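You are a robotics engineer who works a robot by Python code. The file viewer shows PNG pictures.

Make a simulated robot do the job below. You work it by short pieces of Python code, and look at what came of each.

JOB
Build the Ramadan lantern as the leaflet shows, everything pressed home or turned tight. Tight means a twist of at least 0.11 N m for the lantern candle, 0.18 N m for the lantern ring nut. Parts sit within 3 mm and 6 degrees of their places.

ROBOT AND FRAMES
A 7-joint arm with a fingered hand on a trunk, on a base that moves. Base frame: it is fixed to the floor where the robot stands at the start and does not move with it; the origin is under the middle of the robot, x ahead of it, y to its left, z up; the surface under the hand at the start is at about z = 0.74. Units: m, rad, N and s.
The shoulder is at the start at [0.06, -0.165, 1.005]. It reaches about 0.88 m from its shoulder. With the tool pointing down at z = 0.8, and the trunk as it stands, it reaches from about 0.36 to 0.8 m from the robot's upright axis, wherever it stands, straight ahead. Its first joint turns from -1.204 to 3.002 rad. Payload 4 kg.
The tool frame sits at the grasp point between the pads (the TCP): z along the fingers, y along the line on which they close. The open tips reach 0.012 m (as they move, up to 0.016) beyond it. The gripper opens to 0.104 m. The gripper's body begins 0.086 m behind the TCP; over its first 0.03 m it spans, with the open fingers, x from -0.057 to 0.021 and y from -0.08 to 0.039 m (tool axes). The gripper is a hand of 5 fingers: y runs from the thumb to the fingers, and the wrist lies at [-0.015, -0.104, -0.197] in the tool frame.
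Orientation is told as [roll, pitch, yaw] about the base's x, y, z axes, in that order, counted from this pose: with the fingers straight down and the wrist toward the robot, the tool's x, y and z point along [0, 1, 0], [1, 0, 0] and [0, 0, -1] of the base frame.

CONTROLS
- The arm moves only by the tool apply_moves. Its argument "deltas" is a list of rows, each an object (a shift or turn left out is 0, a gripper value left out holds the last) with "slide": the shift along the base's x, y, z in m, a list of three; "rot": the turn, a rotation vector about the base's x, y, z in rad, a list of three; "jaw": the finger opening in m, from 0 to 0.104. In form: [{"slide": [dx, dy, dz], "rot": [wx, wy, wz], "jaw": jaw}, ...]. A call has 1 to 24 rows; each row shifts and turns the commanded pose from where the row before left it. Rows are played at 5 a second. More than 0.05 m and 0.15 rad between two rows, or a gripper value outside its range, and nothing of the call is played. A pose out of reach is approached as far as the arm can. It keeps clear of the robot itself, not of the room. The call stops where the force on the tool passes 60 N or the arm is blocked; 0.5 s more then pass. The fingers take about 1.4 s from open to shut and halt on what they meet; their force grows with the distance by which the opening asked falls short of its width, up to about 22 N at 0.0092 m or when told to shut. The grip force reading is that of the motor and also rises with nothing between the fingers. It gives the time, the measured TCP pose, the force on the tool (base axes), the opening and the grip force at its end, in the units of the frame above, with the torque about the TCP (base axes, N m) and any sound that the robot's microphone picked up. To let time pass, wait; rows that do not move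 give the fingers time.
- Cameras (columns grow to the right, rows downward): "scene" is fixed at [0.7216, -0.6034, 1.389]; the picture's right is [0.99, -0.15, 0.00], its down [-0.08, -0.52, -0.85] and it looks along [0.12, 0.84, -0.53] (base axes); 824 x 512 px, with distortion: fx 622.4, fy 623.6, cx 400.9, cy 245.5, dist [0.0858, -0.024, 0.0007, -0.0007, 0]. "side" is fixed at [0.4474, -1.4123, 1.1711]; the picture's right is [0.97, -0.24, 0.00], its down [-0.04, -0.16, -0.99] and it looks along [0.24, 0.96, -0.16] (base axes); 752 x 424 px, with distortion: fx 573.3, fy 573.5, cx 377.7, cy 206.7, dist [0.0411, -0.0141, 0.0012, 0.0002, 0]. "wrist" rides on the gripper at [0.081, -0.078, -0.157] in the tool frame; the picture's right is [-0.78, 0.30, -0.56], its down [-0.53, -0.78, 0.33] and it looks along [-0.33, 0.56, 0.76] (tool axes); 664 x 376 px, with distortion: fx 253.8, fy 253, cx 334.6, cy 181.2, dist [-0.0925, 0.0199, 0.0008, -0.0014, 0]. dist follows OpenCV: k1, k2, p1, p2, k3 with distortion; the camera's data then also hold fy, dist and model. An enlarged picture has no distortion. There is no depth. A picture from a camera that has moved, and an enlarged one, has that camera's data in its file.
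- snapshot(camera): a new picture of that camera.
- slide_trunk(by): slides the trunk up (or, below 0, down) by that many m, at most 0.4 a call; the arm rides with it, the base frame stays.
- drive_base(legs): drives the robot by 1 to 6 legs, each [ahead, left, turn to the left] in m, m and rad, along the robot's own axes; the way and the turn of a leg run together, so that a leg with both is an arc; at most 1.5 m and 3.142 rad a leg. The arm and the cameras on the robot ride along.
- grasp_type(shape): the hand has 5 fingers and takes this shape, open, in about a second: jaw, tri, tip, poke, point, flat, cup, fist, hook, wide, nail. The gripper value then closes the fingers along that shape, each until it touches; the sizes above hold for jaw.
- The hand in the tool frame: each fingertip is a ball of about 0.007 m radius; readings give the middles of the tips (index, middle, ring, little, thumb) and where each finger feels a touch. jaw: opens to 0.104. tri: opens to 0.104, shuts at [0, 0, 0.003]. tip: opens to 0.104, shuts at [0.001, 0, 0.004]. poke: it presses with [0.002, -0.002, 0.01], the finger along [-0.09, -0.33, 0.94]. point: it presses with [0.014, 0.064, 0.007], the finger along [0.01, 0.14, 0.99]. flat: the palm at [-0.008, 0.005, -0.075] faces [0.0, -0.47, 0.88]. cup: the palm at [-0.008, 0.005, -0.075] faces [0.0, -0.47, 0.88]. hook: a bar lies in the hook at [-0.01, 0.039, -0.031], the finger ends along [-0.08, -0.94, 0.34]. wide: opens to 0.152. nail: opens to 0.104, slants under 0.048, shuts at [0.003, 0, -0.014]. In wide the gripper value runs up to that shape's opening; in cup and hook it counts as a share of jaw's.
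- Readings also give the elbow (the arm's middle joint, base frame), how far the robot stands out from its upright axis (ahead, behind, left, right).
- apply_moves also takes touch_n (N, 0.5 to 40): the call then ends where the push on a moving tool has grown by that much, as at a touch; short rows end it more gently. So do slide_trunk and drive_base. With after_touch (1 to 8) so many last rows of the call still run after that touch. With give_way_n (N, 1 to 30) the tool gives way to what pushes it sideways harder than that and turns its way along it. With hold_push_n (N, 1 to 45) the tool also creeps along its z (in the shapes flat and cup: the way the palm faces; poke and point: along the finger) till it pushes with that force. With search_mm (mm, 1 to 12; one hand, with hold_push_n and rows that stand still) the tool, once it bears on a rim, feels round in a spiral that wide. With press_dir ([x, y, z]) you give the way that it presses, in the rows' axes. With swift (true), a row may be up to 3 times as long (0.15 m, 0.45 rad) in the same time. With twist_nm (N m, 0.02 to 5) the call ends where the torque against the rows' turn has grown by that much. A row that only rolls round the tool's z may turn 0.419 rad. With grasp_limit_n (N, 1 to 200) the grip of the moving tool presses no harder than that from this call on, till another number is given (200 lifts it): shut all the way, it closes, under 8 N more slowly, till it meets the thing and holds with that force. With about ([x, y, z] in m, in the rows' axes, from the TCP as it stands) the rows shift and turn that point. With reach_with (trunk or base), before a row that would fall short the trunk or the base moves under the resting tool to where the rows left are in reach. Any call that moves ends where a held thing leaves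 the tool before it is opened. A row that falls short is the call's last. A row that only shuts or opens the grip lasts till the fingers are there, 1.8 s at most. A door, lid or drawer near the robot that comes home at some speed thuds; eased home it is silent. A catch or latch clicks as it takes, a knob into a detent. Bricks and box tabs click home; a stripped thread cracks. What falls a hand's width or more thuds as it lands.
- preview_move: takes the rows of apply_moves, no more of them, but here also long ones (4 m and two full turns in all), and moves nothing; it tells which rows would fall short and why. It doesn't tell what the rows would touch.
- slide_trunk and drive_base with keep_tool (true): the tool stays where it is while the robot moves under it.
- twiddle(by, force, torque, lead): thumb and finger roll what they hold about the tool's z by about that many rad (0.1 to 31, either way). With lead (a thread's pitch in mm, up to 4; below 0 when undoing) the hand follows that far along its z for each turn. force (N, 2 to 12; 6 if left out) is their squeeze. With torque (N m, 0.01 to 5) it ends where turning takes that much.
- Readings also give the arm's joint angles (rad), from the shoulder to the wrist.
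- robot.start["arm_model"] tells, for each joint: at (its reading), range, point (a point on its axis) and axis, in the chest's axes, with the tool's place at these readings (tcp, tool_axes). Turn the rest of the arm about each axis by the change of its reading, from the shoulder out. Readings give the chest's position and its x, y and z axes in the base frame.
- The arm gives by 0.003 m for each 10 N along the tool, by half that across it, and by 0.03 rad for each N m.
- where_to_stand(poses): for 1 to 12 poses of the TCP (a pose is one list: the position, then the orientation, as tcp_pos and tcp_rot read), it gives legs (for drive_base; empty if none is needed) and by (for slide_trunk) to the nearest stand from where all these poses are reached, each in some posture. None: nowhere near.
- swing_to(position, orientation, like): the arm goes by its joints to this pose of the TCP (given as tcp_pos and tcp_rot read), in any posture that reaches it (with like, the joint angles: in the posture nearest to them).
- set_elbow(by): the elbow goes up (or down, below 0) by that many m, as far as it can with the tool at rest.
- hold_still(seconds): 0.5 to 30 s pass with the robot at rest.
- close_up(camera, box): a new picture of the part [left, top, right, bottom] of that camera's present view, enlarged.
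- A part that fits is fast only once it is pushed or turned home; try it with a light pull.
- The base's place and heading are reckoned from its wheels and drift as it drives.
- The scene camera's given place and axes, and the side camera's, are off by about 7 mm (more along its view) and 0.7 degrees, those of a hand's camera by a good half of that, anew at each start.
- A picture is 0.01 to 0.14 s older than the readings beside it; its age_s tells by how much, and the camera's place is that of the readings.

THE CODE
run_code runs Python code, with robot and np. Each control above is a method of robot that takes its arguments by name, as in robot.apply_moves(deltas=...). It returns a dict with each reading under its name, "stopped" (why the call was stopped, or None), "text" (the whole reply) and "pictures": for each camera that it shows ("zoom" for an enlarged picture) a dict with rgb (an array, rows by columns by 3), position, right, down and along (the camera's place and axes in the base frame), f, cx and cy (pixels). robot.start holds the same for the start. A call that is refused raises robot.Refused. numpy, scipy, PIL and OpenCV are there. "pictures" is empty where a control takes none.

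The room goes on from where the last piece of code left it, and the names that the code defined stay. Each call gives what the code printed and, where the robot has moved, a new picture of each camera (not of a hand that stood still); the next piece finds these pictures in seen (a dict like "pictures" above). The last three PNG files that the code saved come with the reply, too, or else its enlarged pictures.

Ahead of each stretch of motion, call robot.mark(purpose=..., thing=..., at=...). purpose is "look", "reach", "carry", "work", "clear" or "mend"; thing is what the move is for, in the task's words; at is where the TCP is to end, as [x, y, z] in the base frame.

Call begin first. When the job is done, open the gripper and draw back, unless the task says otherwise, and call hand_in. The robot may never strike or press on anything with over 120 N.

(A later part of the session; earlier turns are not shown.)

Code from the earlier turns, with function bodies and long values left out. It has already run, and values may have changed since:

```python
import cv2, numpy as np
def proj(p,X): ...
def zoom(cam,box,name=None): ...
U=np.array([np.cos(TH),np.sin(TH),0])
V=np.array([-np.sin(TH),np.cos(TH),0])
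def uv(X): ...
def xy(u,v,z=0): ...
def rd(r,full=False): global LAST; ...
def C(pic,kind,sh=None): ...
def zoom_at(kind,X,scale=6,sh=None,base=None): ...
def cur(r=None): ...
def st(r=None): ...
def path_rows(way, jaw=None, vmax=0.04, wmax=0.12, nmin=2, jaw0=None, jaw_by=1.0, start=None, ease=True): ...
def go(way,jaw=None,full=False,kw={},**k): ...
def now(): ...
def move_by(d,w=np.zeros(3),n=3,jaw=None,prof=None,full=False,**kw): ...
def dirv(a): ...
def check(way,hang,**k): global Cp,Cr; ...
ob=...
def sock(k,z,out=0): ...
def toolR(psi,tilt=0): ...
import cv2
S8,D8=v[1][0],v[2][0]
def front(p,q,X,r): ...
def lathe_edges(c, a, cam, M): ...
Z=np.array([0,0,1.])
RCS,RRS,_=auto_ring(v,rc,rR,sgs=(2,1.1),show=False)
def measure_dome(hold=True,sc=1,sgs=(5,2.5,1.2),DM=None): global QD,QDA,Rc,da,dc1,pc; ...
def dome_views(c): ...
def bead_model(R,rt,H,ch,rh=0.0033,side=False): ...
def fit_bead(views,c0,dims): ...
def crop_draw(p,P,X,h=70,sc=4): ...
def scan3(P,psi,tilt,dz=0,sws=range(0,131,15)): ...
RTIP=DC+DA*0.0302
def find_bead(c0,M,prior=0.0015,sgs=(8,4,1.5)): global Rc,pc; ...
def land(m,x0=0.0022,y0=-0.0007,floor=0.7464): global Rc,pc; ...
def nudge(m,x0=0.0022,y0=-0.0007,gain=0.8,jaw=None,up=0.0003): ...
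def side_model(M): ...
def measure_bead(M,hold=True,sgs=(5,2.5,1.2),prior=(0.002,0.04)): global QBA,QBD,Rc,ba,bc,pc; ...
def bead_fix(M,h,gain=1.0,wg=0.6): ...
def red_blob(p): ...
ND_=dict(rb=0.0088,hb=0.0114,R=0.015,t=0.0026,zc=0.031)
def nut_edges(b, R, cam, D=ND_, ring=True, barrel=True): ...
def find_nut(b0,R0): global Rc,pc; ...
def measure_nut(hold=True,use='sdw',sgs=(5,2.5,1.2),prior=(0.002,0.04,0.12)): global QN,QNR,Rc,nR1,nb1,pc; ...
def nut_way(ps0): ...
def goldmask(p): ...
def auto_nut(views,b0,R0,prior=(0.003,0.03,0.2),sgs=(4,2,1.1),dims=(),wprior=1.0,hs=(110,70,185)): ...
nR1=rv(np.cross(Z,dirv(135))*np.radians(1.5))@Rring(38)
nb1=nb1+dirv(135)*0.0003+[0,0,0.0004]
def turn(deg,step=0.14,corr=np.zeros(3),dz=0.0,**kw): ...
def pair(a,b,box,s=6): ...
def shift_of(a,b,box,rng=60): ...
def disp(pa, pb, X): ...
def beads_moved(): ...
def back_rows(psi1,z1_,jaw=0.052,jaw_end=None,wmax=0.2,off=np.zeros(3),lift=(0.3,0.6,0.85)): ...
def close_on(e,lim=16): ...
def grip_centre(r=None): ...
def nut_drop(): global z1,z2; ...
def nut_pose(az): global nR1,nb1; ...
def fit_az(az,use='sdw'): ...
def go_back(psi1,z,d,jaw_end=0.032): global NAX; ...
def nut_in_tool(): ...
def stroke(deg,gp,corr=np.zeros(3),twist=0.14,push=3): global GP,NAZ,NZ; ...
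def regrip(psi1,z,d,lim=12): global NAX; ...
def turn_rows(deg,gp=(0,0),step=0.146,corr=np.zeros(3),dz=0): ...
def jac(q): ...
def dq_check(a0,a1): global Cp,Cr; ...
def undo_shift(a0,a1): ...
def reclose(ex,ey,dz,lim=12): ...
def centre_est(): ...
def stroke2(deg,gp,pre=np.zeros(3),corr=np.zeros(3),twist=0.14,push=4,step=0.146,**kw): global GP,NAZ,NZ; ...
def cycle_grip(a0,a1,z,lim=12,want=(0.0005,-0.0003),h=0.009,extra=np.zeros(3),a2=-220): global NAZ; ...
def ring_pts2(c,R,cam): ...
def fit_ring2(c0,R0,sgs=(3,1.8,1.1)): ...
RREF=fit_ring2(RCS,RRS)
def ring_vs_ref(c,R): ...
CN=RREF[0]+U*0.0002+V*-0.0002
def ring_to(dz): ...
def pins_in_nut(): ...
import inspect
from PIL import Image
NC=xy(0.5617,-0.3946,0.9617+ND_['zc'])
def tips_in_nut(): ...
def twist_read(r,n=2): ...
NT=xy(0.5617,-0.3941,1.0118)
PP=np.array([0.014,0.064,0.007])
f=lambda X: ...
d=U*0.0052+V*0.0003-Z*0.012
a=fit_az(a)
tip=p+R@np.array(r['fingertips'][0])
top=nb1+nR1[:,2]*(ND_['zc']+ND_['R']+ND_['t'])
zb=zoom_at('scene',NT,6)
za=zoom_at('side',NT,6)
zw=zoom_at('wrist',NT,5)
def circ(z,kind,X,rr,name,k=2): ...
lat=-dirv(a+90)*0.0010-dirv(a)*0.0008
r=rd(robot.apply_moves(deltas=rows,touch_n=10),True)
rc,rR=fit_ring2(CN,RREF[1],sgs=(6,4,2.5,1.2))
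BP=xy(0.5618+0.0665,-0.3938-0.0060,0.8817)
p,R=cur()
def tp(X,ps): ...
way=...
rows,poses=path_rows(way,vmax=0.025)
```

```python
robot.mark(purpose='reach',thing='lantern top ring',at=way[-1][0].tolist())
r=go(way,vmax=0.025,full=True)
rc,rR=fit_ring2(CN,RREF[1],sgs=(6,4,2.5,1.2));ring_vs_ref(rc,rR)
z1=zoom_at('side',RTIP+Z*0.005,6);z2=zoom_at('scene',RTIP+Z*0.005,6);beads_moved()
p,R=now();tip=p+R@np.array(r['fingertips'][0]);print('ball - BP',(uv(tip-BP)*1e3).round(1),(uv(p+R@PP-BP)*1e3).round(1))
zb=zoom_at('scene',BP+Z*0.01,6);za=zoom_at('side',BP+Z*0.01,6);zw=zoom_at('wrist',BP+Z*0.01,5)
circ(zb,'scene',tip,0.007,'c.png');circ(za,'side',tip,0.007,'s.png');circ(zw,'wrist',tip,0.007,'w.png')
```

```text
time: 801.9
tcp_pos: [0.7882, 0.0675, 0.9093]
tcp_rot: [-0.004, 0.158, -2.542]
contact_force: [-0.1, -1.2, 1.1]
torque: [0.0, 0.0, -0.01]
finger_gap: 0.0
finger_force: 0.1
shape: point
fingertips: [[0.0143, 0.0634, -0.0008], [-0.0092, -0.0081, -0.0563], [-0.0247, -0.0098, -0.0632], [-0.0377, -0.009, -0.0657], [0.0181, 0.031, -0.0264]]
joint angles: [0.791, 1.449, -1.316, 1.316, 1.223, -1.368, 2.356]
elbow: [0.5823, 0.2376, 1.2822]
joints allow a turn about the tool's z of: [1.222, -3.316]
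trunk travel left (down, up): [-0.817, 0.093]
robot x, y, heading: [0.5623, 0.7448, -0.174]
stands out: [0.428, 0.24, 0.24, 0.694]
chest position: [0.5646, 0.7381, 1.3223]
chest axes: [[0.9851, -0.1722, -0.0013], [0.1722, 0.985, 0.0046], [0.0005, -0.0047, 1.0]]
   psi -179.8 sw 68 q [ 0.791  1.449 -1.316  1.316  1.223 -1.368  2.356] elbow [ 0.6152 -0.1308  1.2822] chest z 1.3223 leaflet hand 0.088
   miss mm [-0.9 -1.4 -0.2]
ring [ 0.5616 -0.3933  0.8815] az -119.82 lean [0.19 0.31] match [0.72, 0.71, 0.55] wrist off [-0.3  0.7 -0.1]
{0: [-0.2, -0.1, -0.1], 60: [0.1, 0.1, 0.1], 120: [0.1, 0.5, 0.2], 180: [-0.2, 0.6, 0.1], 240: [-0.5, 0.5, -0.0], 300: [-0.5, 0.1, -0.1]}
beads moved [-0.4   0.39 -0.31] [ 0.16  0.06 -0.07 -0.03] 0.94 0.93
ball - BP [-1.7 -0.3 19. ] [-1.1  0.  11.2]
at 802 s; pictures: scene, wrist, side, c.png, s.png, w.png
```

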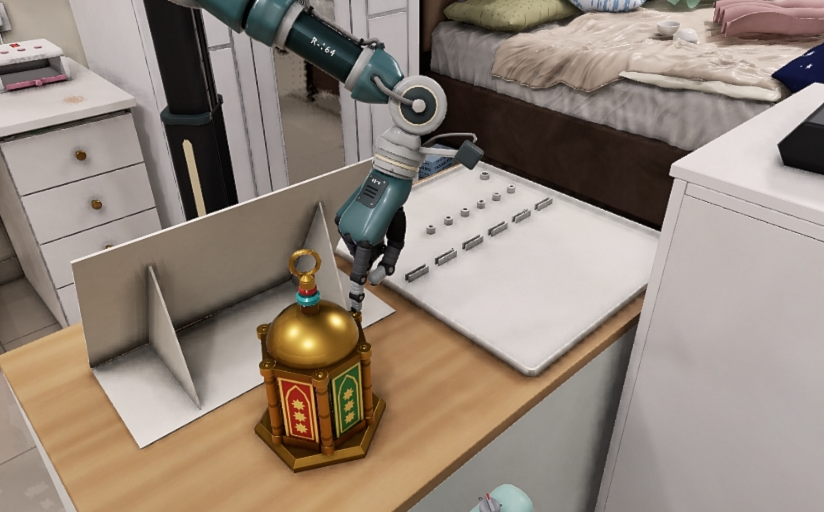

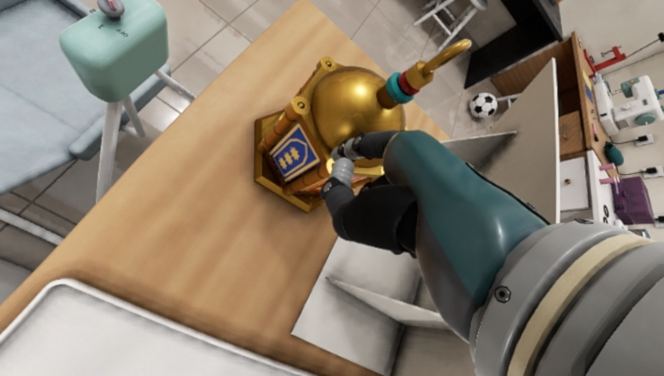

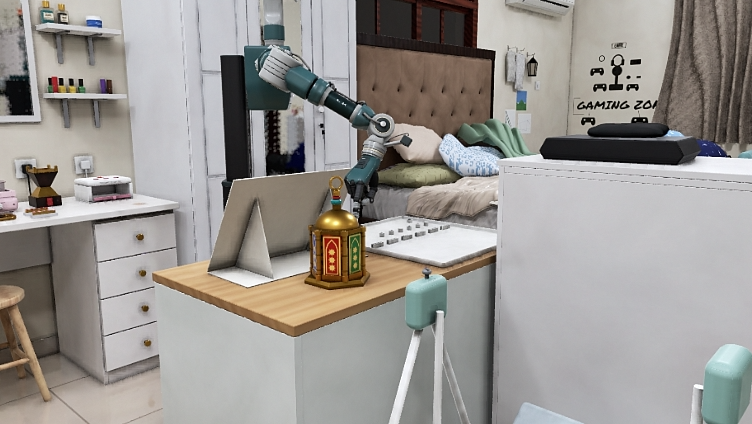

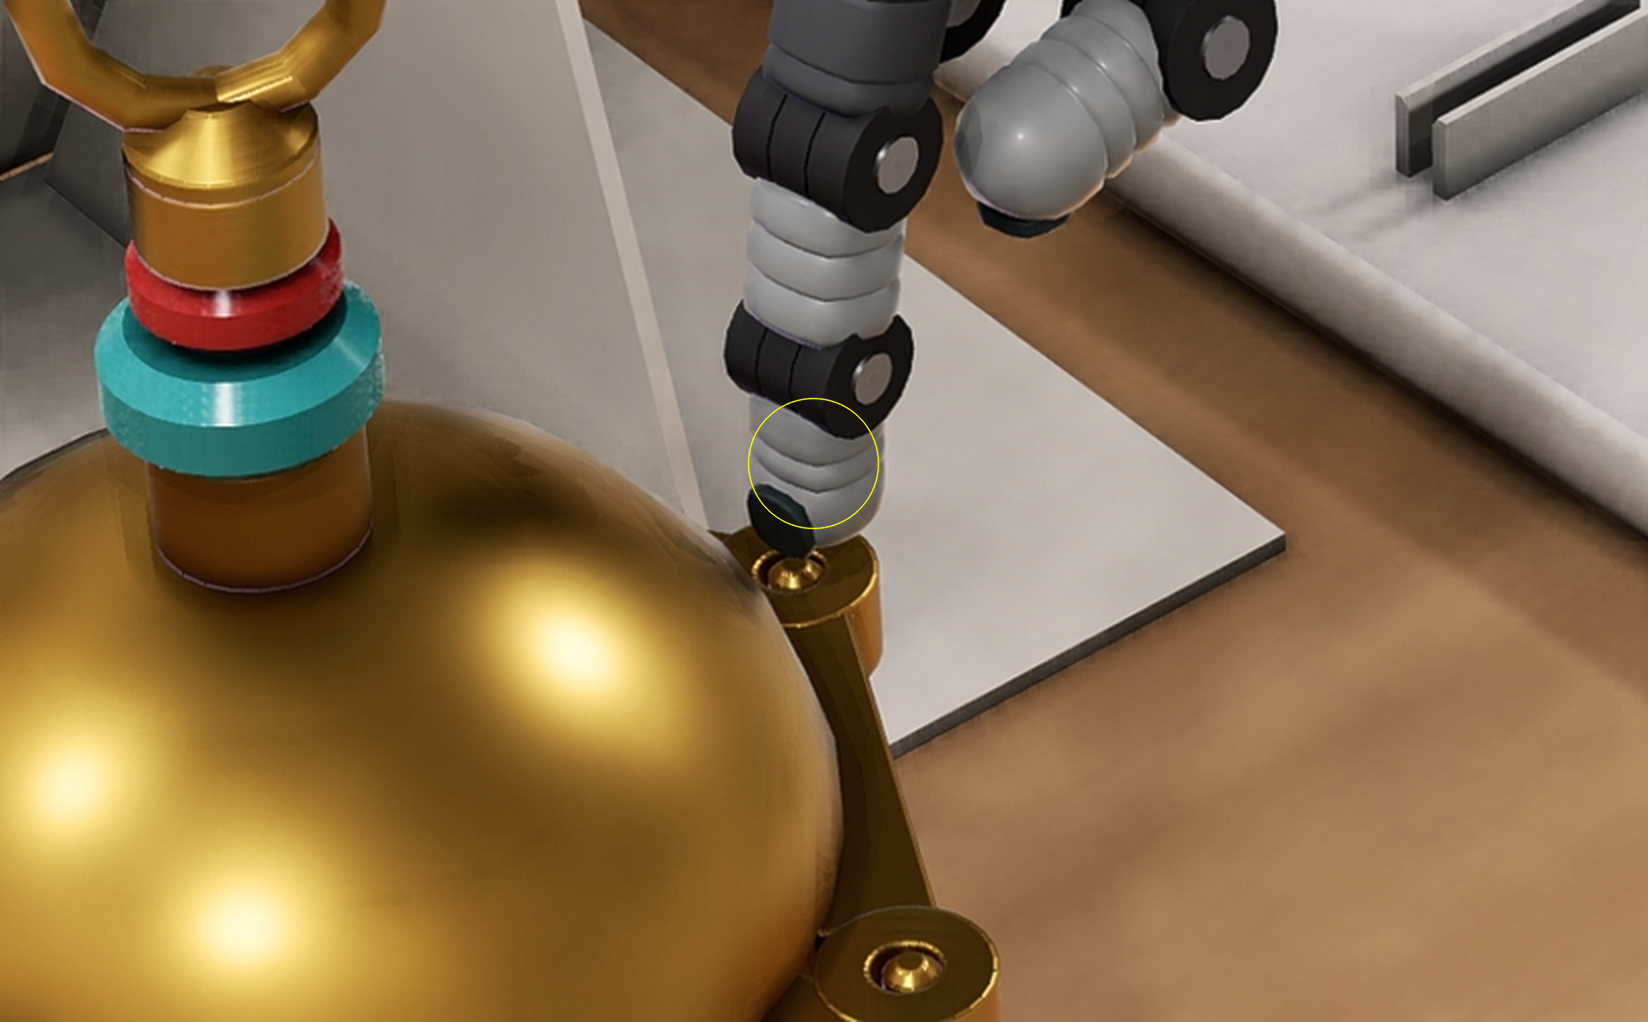

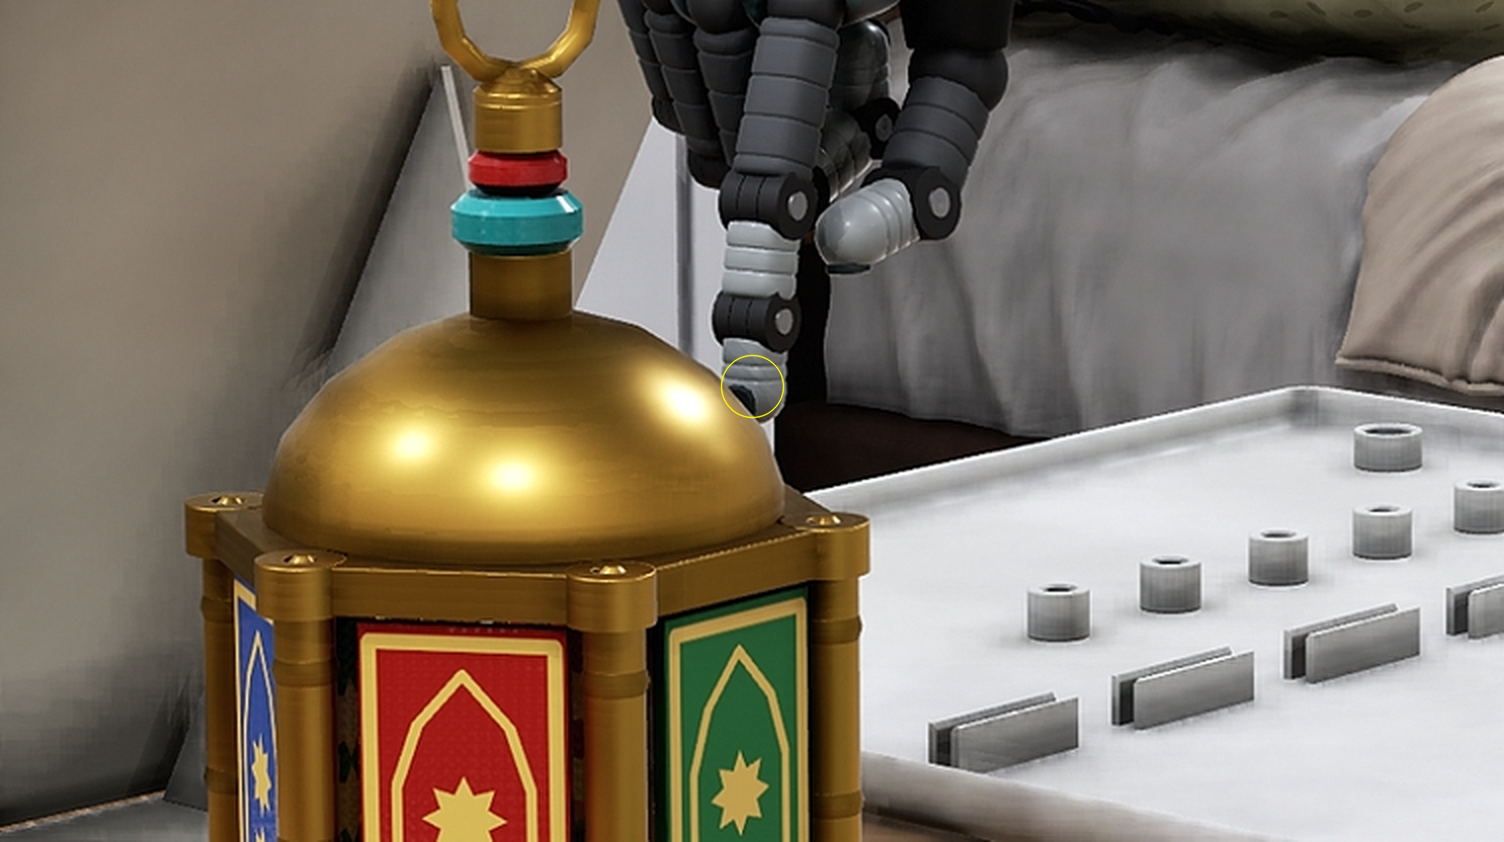

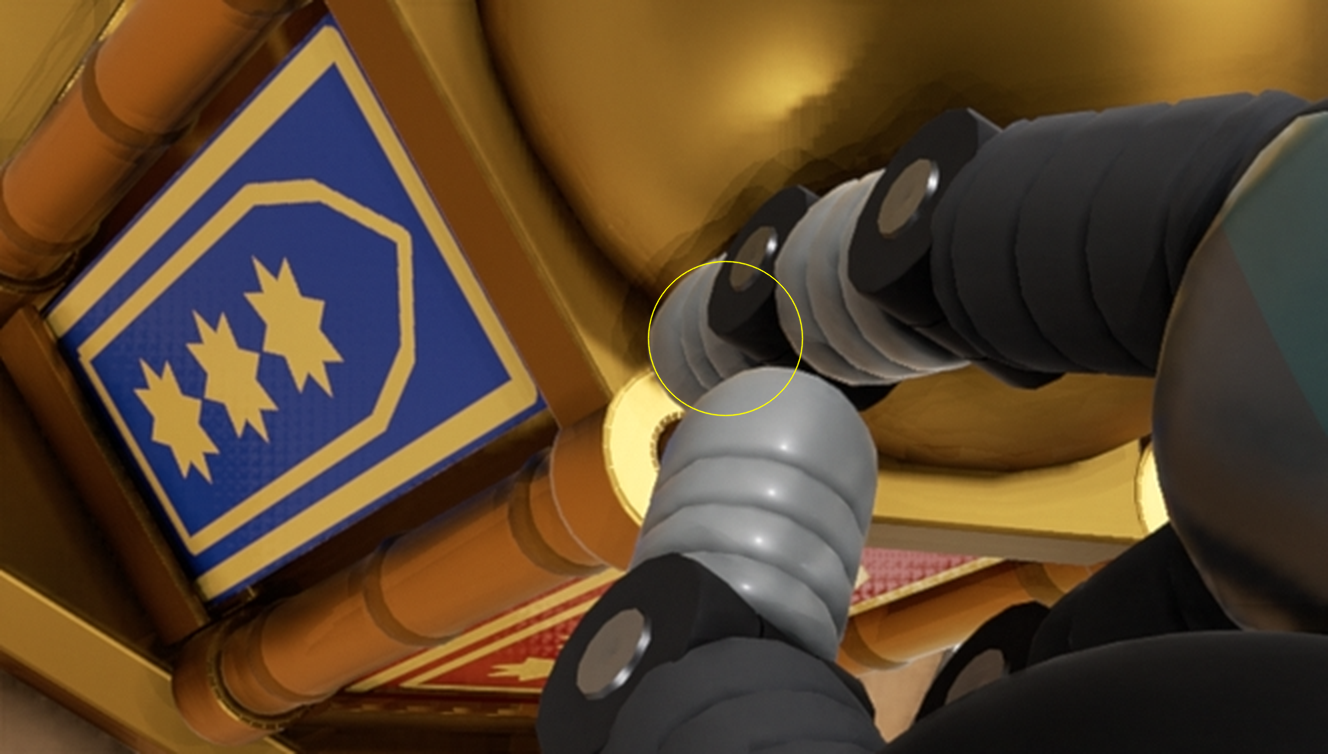

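```python
p,R=cur();lat=U*0.0013
robot.mark(purpose='work',thing='lantern top ring',at=(p+lat-Z*0.014).tolist())
rows=[{'slide':(lat*0.6-Z*0.004).tolist()},{'slide':(lat*0.4-Z*0.004).tolist()}]+[{'slide':(-Z*0.0015).tolist()} for i in range(10)]
r=rd(robot.apply_moves(deltas=rows,touch_n=10),True);st()
rc,rR=fit_ring2(CN,RREF[1],sgs=(6,4,2.5,1.2));ring_vs_ref(rc,rR)
z1=zoom_at('side',RTIP+Z*0.005,6);z2=zoom_at('scene',RTIP+Z*0.005,6);beads_moved()
```

```text
time: 804.3
tcp_pos: [0.789, 0.068, 0.8977]
tcp_rot: [0.003, 0.149, -2.539]
contact_force: [0.6, -0.3, 3.4]
torque: [-0.18, 0.12, 0.07]
finger_gap: 0.096
finger_force: 0.0
shape: point
fingertips: [[0.0137, 0.0617, -0.0005], [-0.0092, -0.0081, -0.0563], [-0.0247, -0.0098, -0.0632], [-0.0377, -0.009, -0.0657], [0.0181, 0.031, -0.0264]]
touch: [[0.0114, 0.0668, 0.0045], -, -, -, -]
joint angles: [0.771, 1.424, -1.321, 1.297, 1.206, -1.349, 2.372]
elbow: [0.5891, 0.2357, 1.276]
joints allow a turn about the tool's z of: [1.047, -1.745]
trunk travel left (down, up): [-0.817, 0.093]
robot x, y, heading: [0.5623, 0.7448, -0.174]
stands out: [0.429, 0.24, 0.24, 0.694]
chest position: [0.5645, 0.7385, 1.3222]
chest axes: [[0.985, -0.1724, -0.0012], [0.1724, 0.985, 0.0042], [0.0004, -0.0044, 1.0]]
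heard: snap
stopped in row 9: the force on the tool changed by as much as was asked; the commanded pose now lies on the row's line, as far along as the tool got
   psi -179.7 sw 67 q [ 0.771  1.424 -1.321  1.297  1.206 -1.349  2.372] elbow [ 0.6197 -0.1362  1.276 ] chest z 1.3222 leaflet hand 0.085
ring [ 0.5618 -0.394   0.8818] az -120.11 lean [0.1  0.27] match [0.69, 0.72, 0.54] wrist off [ 0.1 -0.4 -0. ]
{0: [-0.0, -1.1, 0.3], 60: [0.6, -0.7, 0.5], 120: [0.6, -0.1, 0.5], 180: [-0.0, 0.3, 0.4], 240: [-0.6, -0.1, 0.2], 300: [-0.6, -0.7, 0.2]}
beads moved [-0.13 -0.08 -0.07] [ 0.04  0.01 -0.02 -0.01] 0.89 0.93
at 804 s; pictures: scene, wrist, side, a.png, b.png, c.png
```

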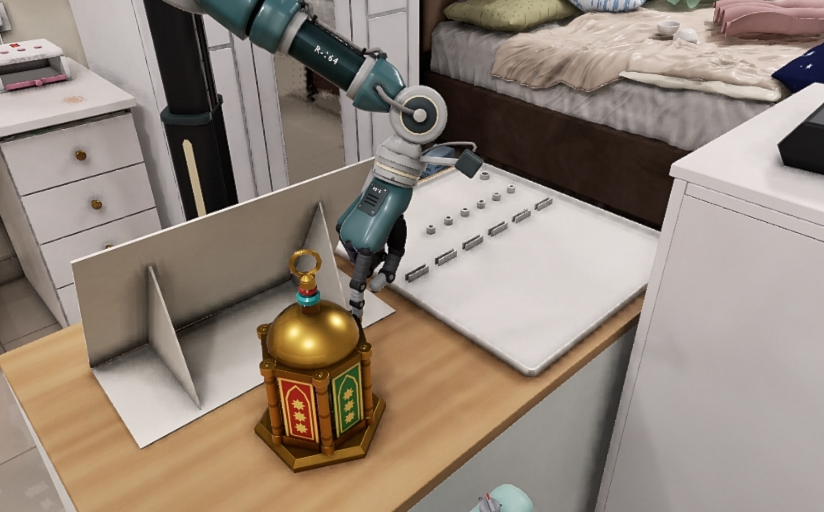

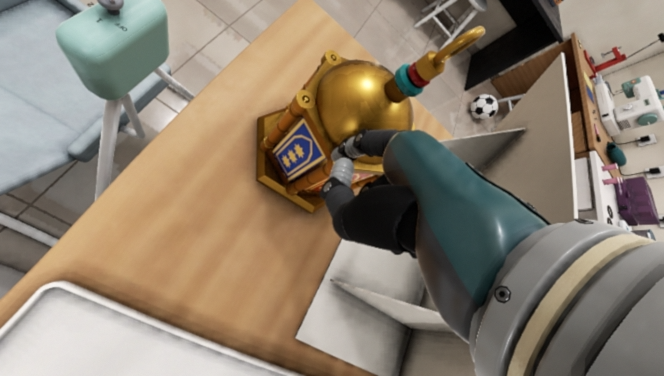

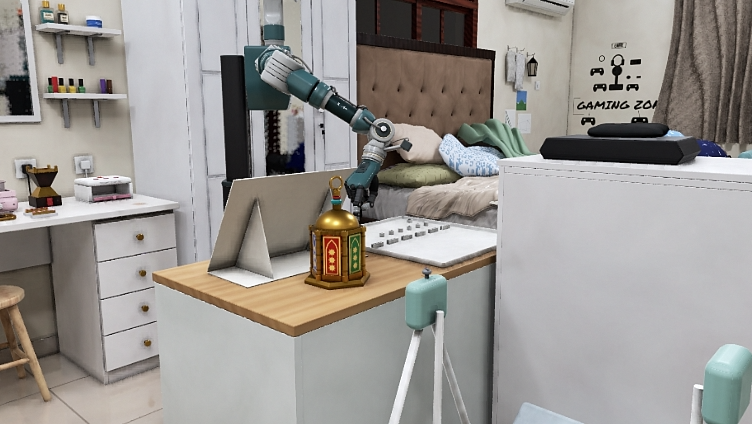

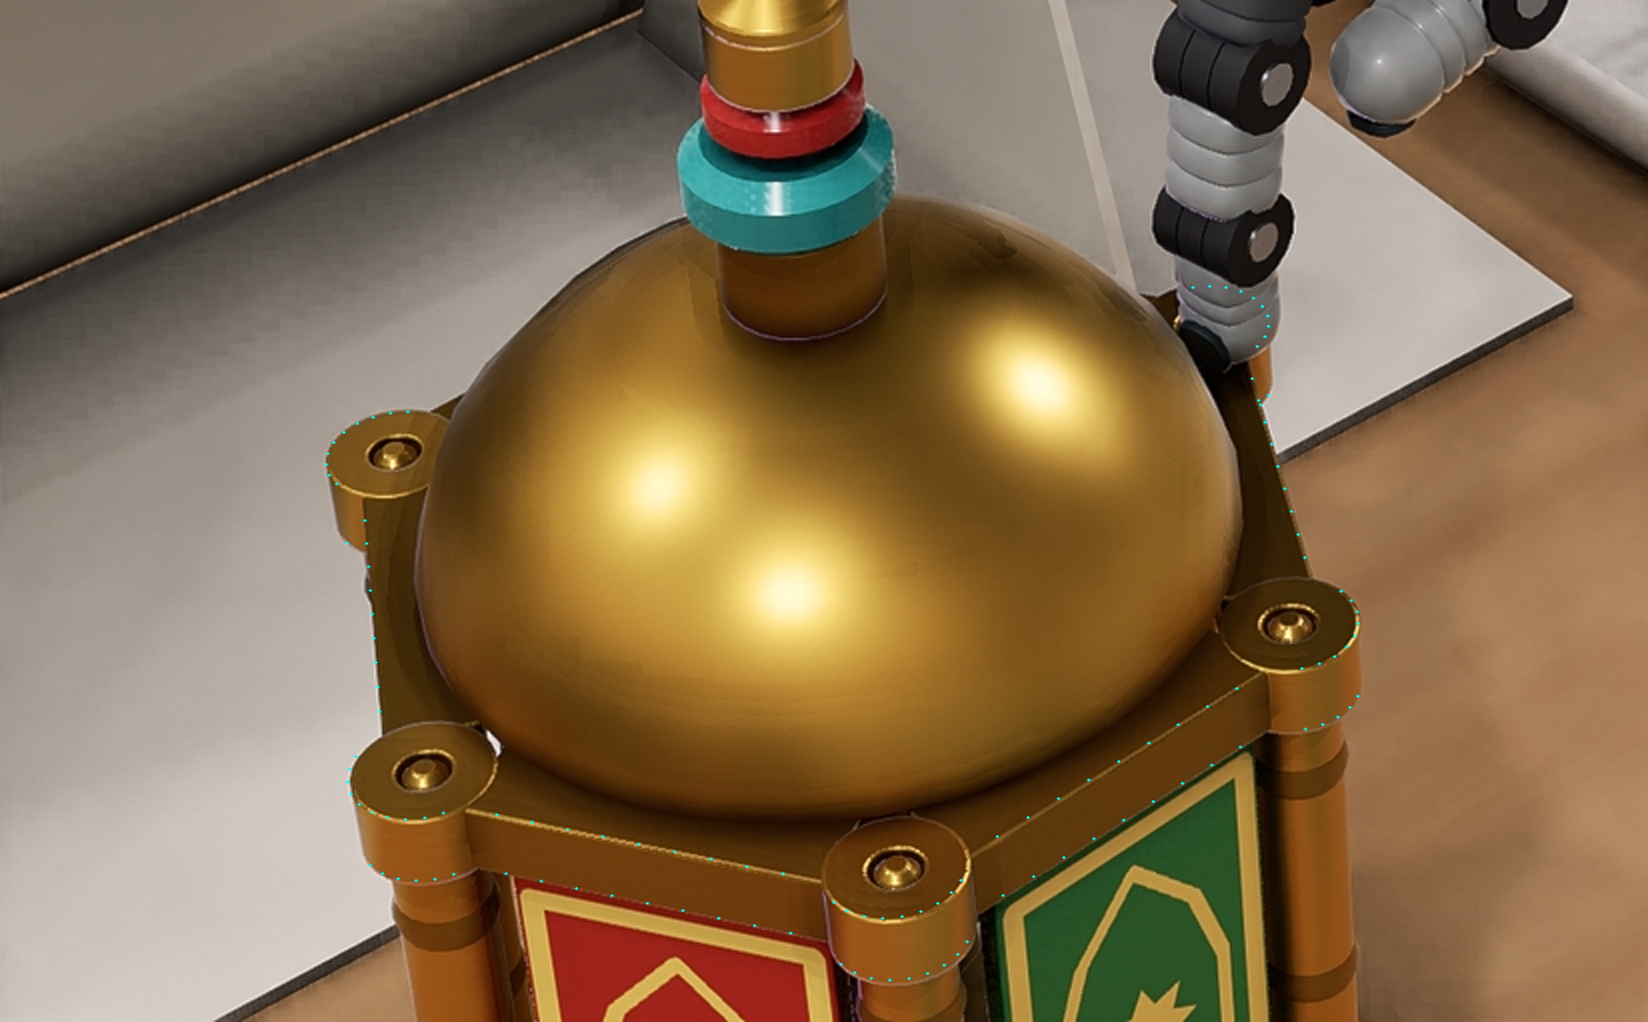

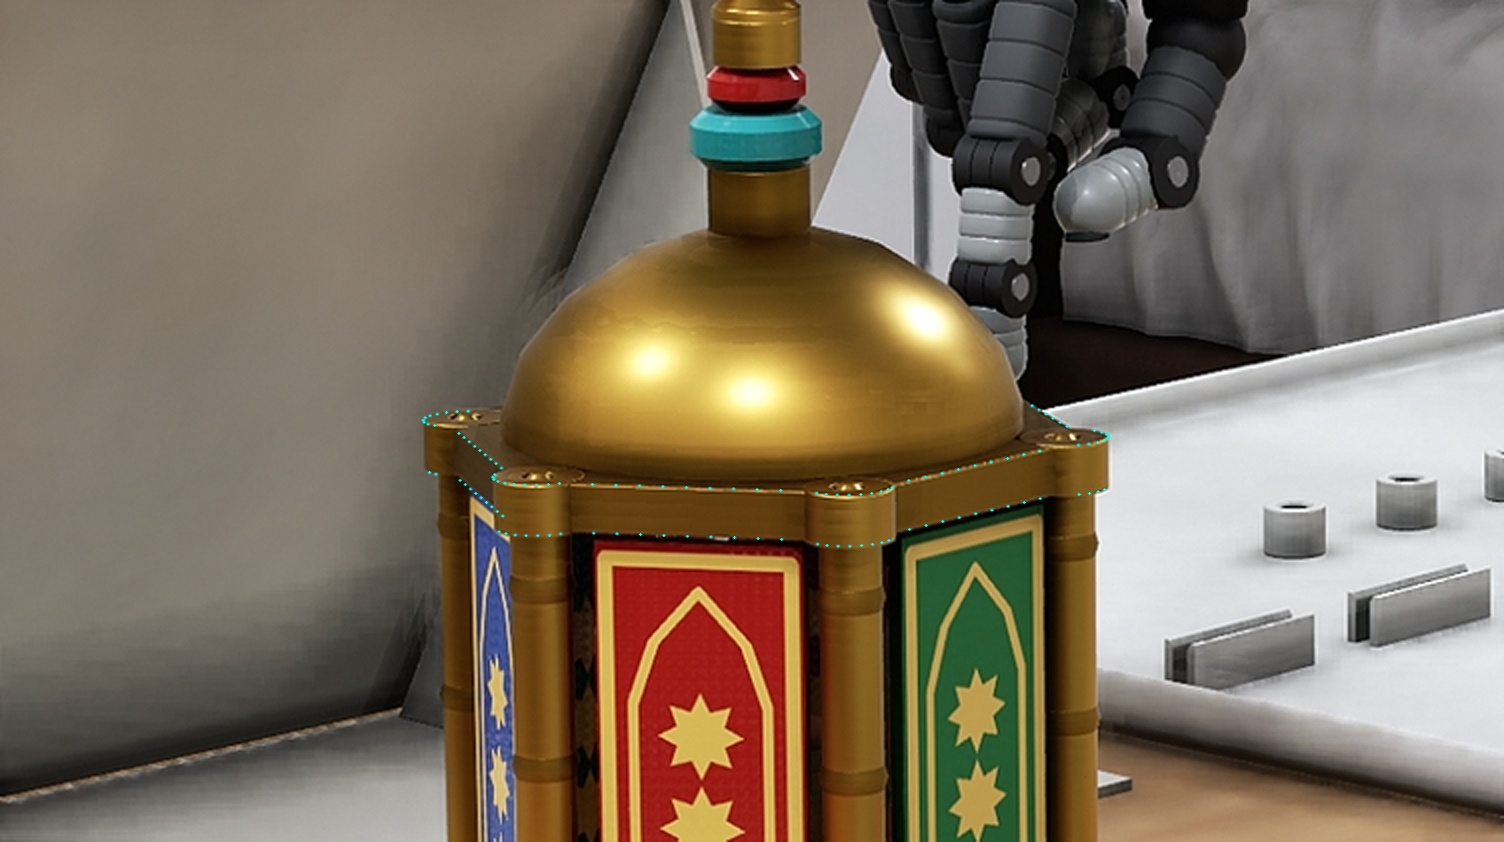

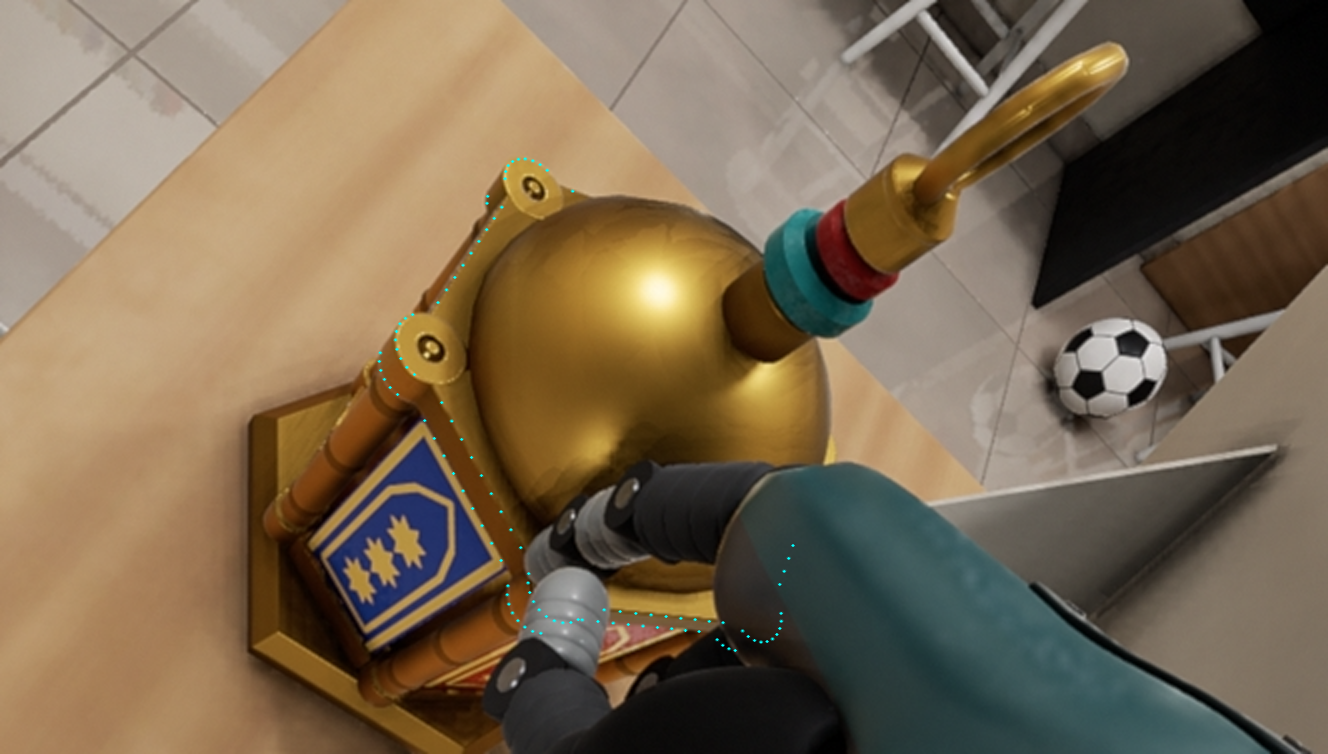

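```python
def walk(name,v,depth=0):
    if isinstance(v,dict):
        if 'rgb' in v and hasattr(v['rgb'],'shape'):
            out.append((name,v['rgb'].shape,round(float(v.get('f',0))),np.round(v['position'],2).tolist(),round(float(v.get('cx',0))),round(float(v.get('cy',0)))));return
        if depth<3:
            for k,x in v.items(): walk(name+'['+repr(k)+']',x,depth+1)
    elif isinstance(v,(list,tuple)) and depth<3 and len(v)<60:
        for i,x in enumerate(v): walk(name+'[%d]'%i,x,depth+1)
out=[]
for k,v in list(globals().items()):
    if not k.startswith('_') and k!='out': walk(k,v)
for o in out: print(o)
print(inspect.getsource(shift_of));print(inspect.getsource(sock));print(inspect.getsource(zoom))
```

```text
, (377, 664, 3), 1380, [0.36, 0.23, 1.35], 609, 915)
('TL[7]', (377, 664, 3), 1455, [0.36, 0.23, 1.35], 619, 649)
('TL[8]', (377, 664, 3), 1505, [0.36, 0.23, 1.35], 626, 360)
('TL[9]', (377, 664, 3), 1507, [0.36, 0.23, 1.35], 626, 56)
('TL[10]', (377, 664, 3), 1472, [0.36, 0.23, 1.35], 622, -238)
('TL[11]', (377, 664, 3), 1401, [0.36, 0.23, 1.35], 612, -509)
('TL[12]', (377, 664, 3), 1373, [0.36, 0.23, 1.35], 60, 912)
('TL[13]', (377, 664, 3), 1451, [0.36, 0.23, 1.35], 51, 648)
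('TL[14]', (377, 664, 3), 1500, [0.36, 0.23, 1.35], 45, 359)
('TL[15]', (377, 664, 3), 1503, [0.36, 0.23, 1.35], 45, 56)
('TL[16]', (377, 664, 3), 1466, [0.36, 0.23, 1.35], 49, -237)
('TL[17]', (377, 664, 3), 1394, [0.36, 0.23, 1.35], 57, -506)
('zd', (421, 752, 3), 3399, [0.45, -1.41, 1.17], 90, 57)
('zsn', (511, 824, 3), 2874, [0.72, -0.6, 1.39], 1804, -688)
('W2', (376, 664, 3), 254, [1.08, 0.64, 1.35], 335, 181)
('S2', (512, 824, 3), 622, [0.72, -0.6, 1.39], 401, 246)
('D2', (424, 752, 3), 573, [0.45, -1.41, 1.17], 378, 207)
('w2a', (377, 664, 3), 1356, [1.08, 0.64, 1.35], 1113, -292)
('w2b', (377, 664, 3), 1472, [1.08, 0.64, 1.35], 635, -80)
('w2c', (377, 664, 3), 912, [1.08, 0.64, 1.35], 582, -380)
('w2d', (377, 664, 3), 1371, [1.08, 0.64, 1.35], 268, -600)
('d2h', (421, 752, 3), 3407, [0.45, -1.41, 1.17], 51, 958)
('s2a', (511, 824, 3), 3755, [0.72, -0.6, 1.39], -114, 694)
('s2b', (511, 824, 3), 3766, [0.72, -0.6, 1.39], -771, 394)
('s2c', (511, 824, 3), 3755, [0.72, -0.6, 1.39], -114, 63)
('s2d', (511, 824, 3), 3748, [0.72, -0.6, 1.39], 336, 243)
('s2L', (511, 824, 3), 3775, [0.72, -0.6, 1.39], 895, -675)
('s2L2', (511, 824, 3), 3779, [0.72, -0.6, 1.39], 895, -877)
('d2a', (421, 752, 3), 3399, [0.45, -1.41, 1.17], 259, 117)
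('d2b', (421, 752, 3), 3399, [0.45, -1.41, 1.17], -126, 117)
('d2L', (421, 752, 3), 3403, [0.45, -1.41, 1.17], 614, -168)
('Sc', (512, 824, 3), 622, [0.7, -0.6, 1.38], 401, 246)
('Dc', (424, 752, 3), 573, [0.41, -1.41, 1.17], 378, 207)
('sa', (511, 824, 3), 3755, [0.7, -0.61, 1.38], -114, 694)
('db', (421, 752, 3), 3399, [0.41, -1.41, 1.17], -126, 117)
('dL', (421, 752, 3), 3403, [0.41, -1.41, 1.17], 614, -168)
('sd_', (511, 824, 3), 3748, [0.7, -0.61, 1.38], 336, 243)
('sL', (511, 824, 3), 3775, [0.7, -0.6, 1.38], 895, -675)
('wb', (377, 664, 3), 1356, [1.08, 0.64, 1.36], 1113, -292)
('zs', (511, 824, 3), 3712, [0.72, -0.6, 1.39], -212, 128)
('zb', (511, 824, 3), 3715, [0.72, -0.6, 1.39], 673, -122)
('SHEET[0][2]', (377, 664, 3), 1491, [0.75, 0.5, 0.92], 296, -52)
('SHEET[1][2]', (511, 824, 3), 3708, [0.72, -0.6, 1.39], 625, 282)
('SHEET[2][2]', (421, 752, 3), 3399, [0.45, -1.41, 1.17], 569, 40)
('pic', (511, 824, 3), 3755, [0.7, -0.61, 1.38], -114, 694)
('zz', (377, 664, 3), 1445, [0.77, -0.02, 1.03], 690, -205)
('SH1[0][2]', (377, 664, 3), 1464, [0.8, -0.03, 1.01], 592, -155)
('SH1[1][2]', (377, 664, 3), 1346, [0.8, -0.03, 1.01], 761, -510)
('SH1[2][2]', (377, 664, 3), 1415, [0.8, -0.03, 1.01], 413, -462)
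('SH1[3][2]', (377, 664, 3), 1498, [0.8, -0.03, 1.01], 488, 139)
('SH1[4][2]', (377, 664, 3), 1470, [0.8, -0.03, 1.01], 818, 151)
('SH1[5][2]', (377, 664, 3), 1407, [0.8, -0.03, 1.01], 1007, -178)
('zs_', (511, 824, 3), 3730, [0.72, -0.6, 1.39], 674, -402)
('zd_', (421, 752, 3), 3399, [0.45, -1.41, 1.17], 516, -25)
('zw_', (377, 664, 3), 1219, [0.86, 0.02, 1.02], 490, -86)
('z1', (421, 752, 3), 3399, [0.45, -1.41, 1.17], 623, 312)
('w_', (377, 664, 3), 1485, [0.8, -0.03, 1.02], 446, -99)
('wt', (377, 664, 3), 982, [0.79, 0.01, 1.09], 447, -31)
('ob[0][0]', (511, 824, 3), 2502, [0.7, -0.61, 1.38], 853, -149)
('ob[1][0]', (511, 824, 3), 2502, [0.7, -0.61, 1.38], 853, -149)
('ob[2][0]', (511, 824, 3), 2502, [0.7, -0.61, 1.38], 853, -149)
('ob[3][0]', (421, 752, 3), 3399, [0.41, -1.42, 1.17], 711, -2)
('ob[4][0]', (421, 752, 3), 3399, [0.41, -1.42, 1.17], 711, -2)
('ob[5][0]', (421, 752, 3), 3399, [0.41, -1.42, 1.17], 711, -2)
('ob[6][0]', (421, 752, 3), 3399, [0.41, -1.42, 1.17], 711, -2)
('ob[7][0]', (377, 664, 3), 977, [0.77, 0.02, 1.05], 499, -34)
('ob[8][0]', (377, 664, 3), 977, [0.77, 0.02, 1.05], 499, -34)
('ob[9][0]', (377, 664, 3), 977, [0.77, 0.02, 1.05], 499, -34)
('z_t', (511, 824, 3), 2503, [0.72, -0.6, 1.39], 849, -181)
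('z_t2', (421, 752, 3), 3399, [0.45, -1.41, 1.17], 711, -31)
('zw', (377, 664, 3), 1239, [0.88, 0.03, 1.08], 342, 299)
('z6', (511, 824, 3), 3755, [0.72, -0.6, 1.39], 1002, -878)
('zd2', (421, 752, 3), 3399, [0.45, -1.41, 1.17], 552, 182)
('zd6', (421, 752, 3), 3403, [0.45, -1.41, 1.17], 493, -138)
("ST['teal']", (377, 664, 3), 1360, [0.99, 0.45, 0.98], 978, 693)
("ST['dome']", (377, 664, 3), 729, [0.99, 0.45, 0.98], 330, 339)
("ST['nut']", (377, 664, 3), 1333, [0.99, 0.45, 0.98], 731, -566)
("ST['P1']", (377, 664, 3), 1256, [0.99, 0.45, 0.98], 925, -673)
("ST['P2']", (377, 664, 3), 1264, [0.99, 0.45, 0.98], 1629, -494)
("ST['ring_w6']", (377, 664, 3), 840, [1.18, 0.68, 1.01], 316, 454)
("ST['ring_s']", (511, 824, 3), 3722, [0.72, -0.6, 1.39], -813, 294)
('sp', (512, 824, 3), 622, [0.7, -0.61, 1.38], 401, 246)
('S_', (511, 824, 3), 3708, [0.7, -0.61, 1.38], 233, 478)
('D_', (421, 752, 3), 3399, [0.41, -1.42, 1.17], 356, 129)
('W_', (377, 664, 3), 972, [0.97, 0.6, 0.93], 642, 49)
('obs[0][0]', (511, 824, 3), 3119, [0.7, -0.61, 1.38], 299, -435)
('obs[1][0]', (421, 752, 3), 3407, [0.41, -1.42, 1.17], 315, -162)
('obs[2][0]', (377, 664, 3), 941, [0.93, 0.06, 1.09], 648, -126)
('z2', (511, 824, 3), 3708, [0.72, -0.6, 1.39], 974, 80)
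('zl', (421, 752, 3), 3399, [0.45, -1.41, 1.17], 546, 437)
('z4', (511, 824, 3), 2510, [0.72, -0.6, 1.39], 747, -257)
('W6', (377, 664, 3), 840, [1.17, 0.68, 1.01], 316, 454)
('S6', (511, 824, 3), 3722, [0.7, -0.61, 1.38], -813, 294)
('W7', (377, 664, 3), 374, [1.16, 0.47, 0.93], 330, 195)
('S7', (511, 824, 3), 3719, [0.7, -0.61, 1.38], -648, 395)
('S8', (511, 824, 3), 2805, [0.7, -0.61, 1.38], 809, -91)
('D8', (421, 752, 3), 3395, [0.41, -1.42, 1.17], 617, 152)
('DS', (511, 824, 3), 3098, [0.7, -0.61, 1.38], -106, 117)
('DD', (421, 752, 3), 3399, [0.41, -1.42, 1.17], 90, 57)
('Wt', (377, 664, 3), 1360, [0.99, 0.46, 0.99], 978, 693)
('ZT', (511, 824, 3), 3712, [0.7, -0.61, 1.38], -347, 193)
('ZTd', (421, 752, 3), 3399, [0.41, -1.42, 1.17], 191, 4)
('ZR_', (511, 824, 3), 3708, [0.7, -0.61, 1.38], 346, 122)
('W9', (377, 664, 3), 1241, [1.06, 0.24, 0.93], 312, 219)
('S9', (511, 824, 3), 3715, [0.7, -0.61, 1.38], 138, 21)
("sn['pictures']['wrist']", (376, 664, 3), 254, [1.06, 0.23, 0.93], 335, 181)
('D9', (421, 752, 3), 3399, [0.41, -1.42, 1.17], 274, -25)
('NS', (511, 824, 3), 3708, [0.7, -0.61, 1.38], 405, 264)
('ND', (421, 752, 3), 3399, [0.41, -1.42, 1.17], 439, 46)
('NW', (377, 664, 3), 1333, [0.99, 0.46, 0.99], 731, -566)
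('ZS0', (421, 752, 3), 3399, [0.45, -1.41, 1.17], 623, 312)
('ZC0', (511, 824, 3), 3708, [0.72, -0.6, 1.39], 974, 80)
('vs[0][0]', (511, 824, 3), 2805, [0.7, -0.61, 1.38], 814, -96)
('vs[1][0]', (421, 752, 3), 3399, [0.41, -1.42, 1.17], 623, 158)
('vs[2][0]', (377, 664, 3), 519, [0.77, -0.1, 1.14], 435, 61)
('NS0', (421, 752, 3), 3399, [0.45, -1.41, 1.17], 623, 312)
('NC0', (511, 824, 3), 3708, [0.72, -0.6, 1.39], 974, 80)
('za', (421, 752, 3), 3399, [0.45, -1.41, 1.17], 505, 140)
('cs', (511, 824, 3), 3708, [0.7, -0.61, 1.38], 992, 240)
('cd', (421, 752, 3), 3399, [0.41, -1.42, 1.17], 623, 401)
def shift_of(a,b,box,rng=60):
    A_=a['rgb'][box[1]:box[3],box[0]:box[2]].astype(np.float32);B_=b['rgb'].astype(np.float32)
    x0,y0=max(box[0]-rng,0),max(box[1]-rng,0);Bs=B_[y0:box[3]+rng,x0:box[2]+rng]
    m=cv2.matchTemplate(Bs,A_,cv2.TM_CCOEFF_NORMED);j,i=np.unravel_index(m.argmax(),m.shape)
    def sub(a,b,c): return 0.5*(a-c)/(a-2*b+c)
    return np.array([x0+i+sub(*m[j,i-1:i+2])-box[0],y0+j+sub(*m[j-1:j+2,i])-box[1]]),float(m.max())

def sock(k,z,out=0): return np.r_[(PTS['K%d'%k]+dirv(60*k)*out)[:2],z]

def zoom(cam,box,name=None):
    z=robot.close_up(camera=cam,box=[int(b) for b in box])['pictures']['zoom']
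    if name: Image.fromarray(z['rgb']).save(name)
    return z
at 804 s; pictures: none, as the robot has not moved
```

```python
def like(old,kind,X,scale):
    z=zoom_at(kind,X,scale);c=C(z,kind);h,w=old['rgb'].shape[:2]
    uu,vv=np.meshgrid(np.arange(w),np.arange(h))
    fy0=old.get('fy',old['f']);fy1=c.get('fy',c['f'])
    mx=((uu-old['cx'])/old['f']*c['f']+c['cx']).astype(np.float32);my=((vv-old['cy'])/fy0*fy1+c['cy']).astype(np.float32)
    return {'rgb':cv2.remap(z['rgb'],mx,my,cv2.INTER_CUBIC)}
nS=like(S8,'scene',RCS+Z*0.002,4.5);nD=like(D8,'side',RCS,6)
Image.fromarray(np.hstack([S8['rgb'],nS['rgb']])).save('a.png');Image.fromarray(np.hstack([D8['rgb'],nD['rgb']])).save('b.png')
o1,o2=ob[0][0],ob[3][0]
n1=like(o1,'scene',xy(0.562,-0.394,0.83),4);n2=like(o2,'side',xy(0.562,-0.394,0.825),6)
Image.fromarray(np.vstack([np.hstack([o1['rgb'],n1['rgb']]),np.pad(np.hstack([o2['rgb'],n2['rgb']]),((0,0),(0,144),(0,0)))])).save('c.png')
```

```text
at 804 s; pictures: a.png, b.png, c.png
```

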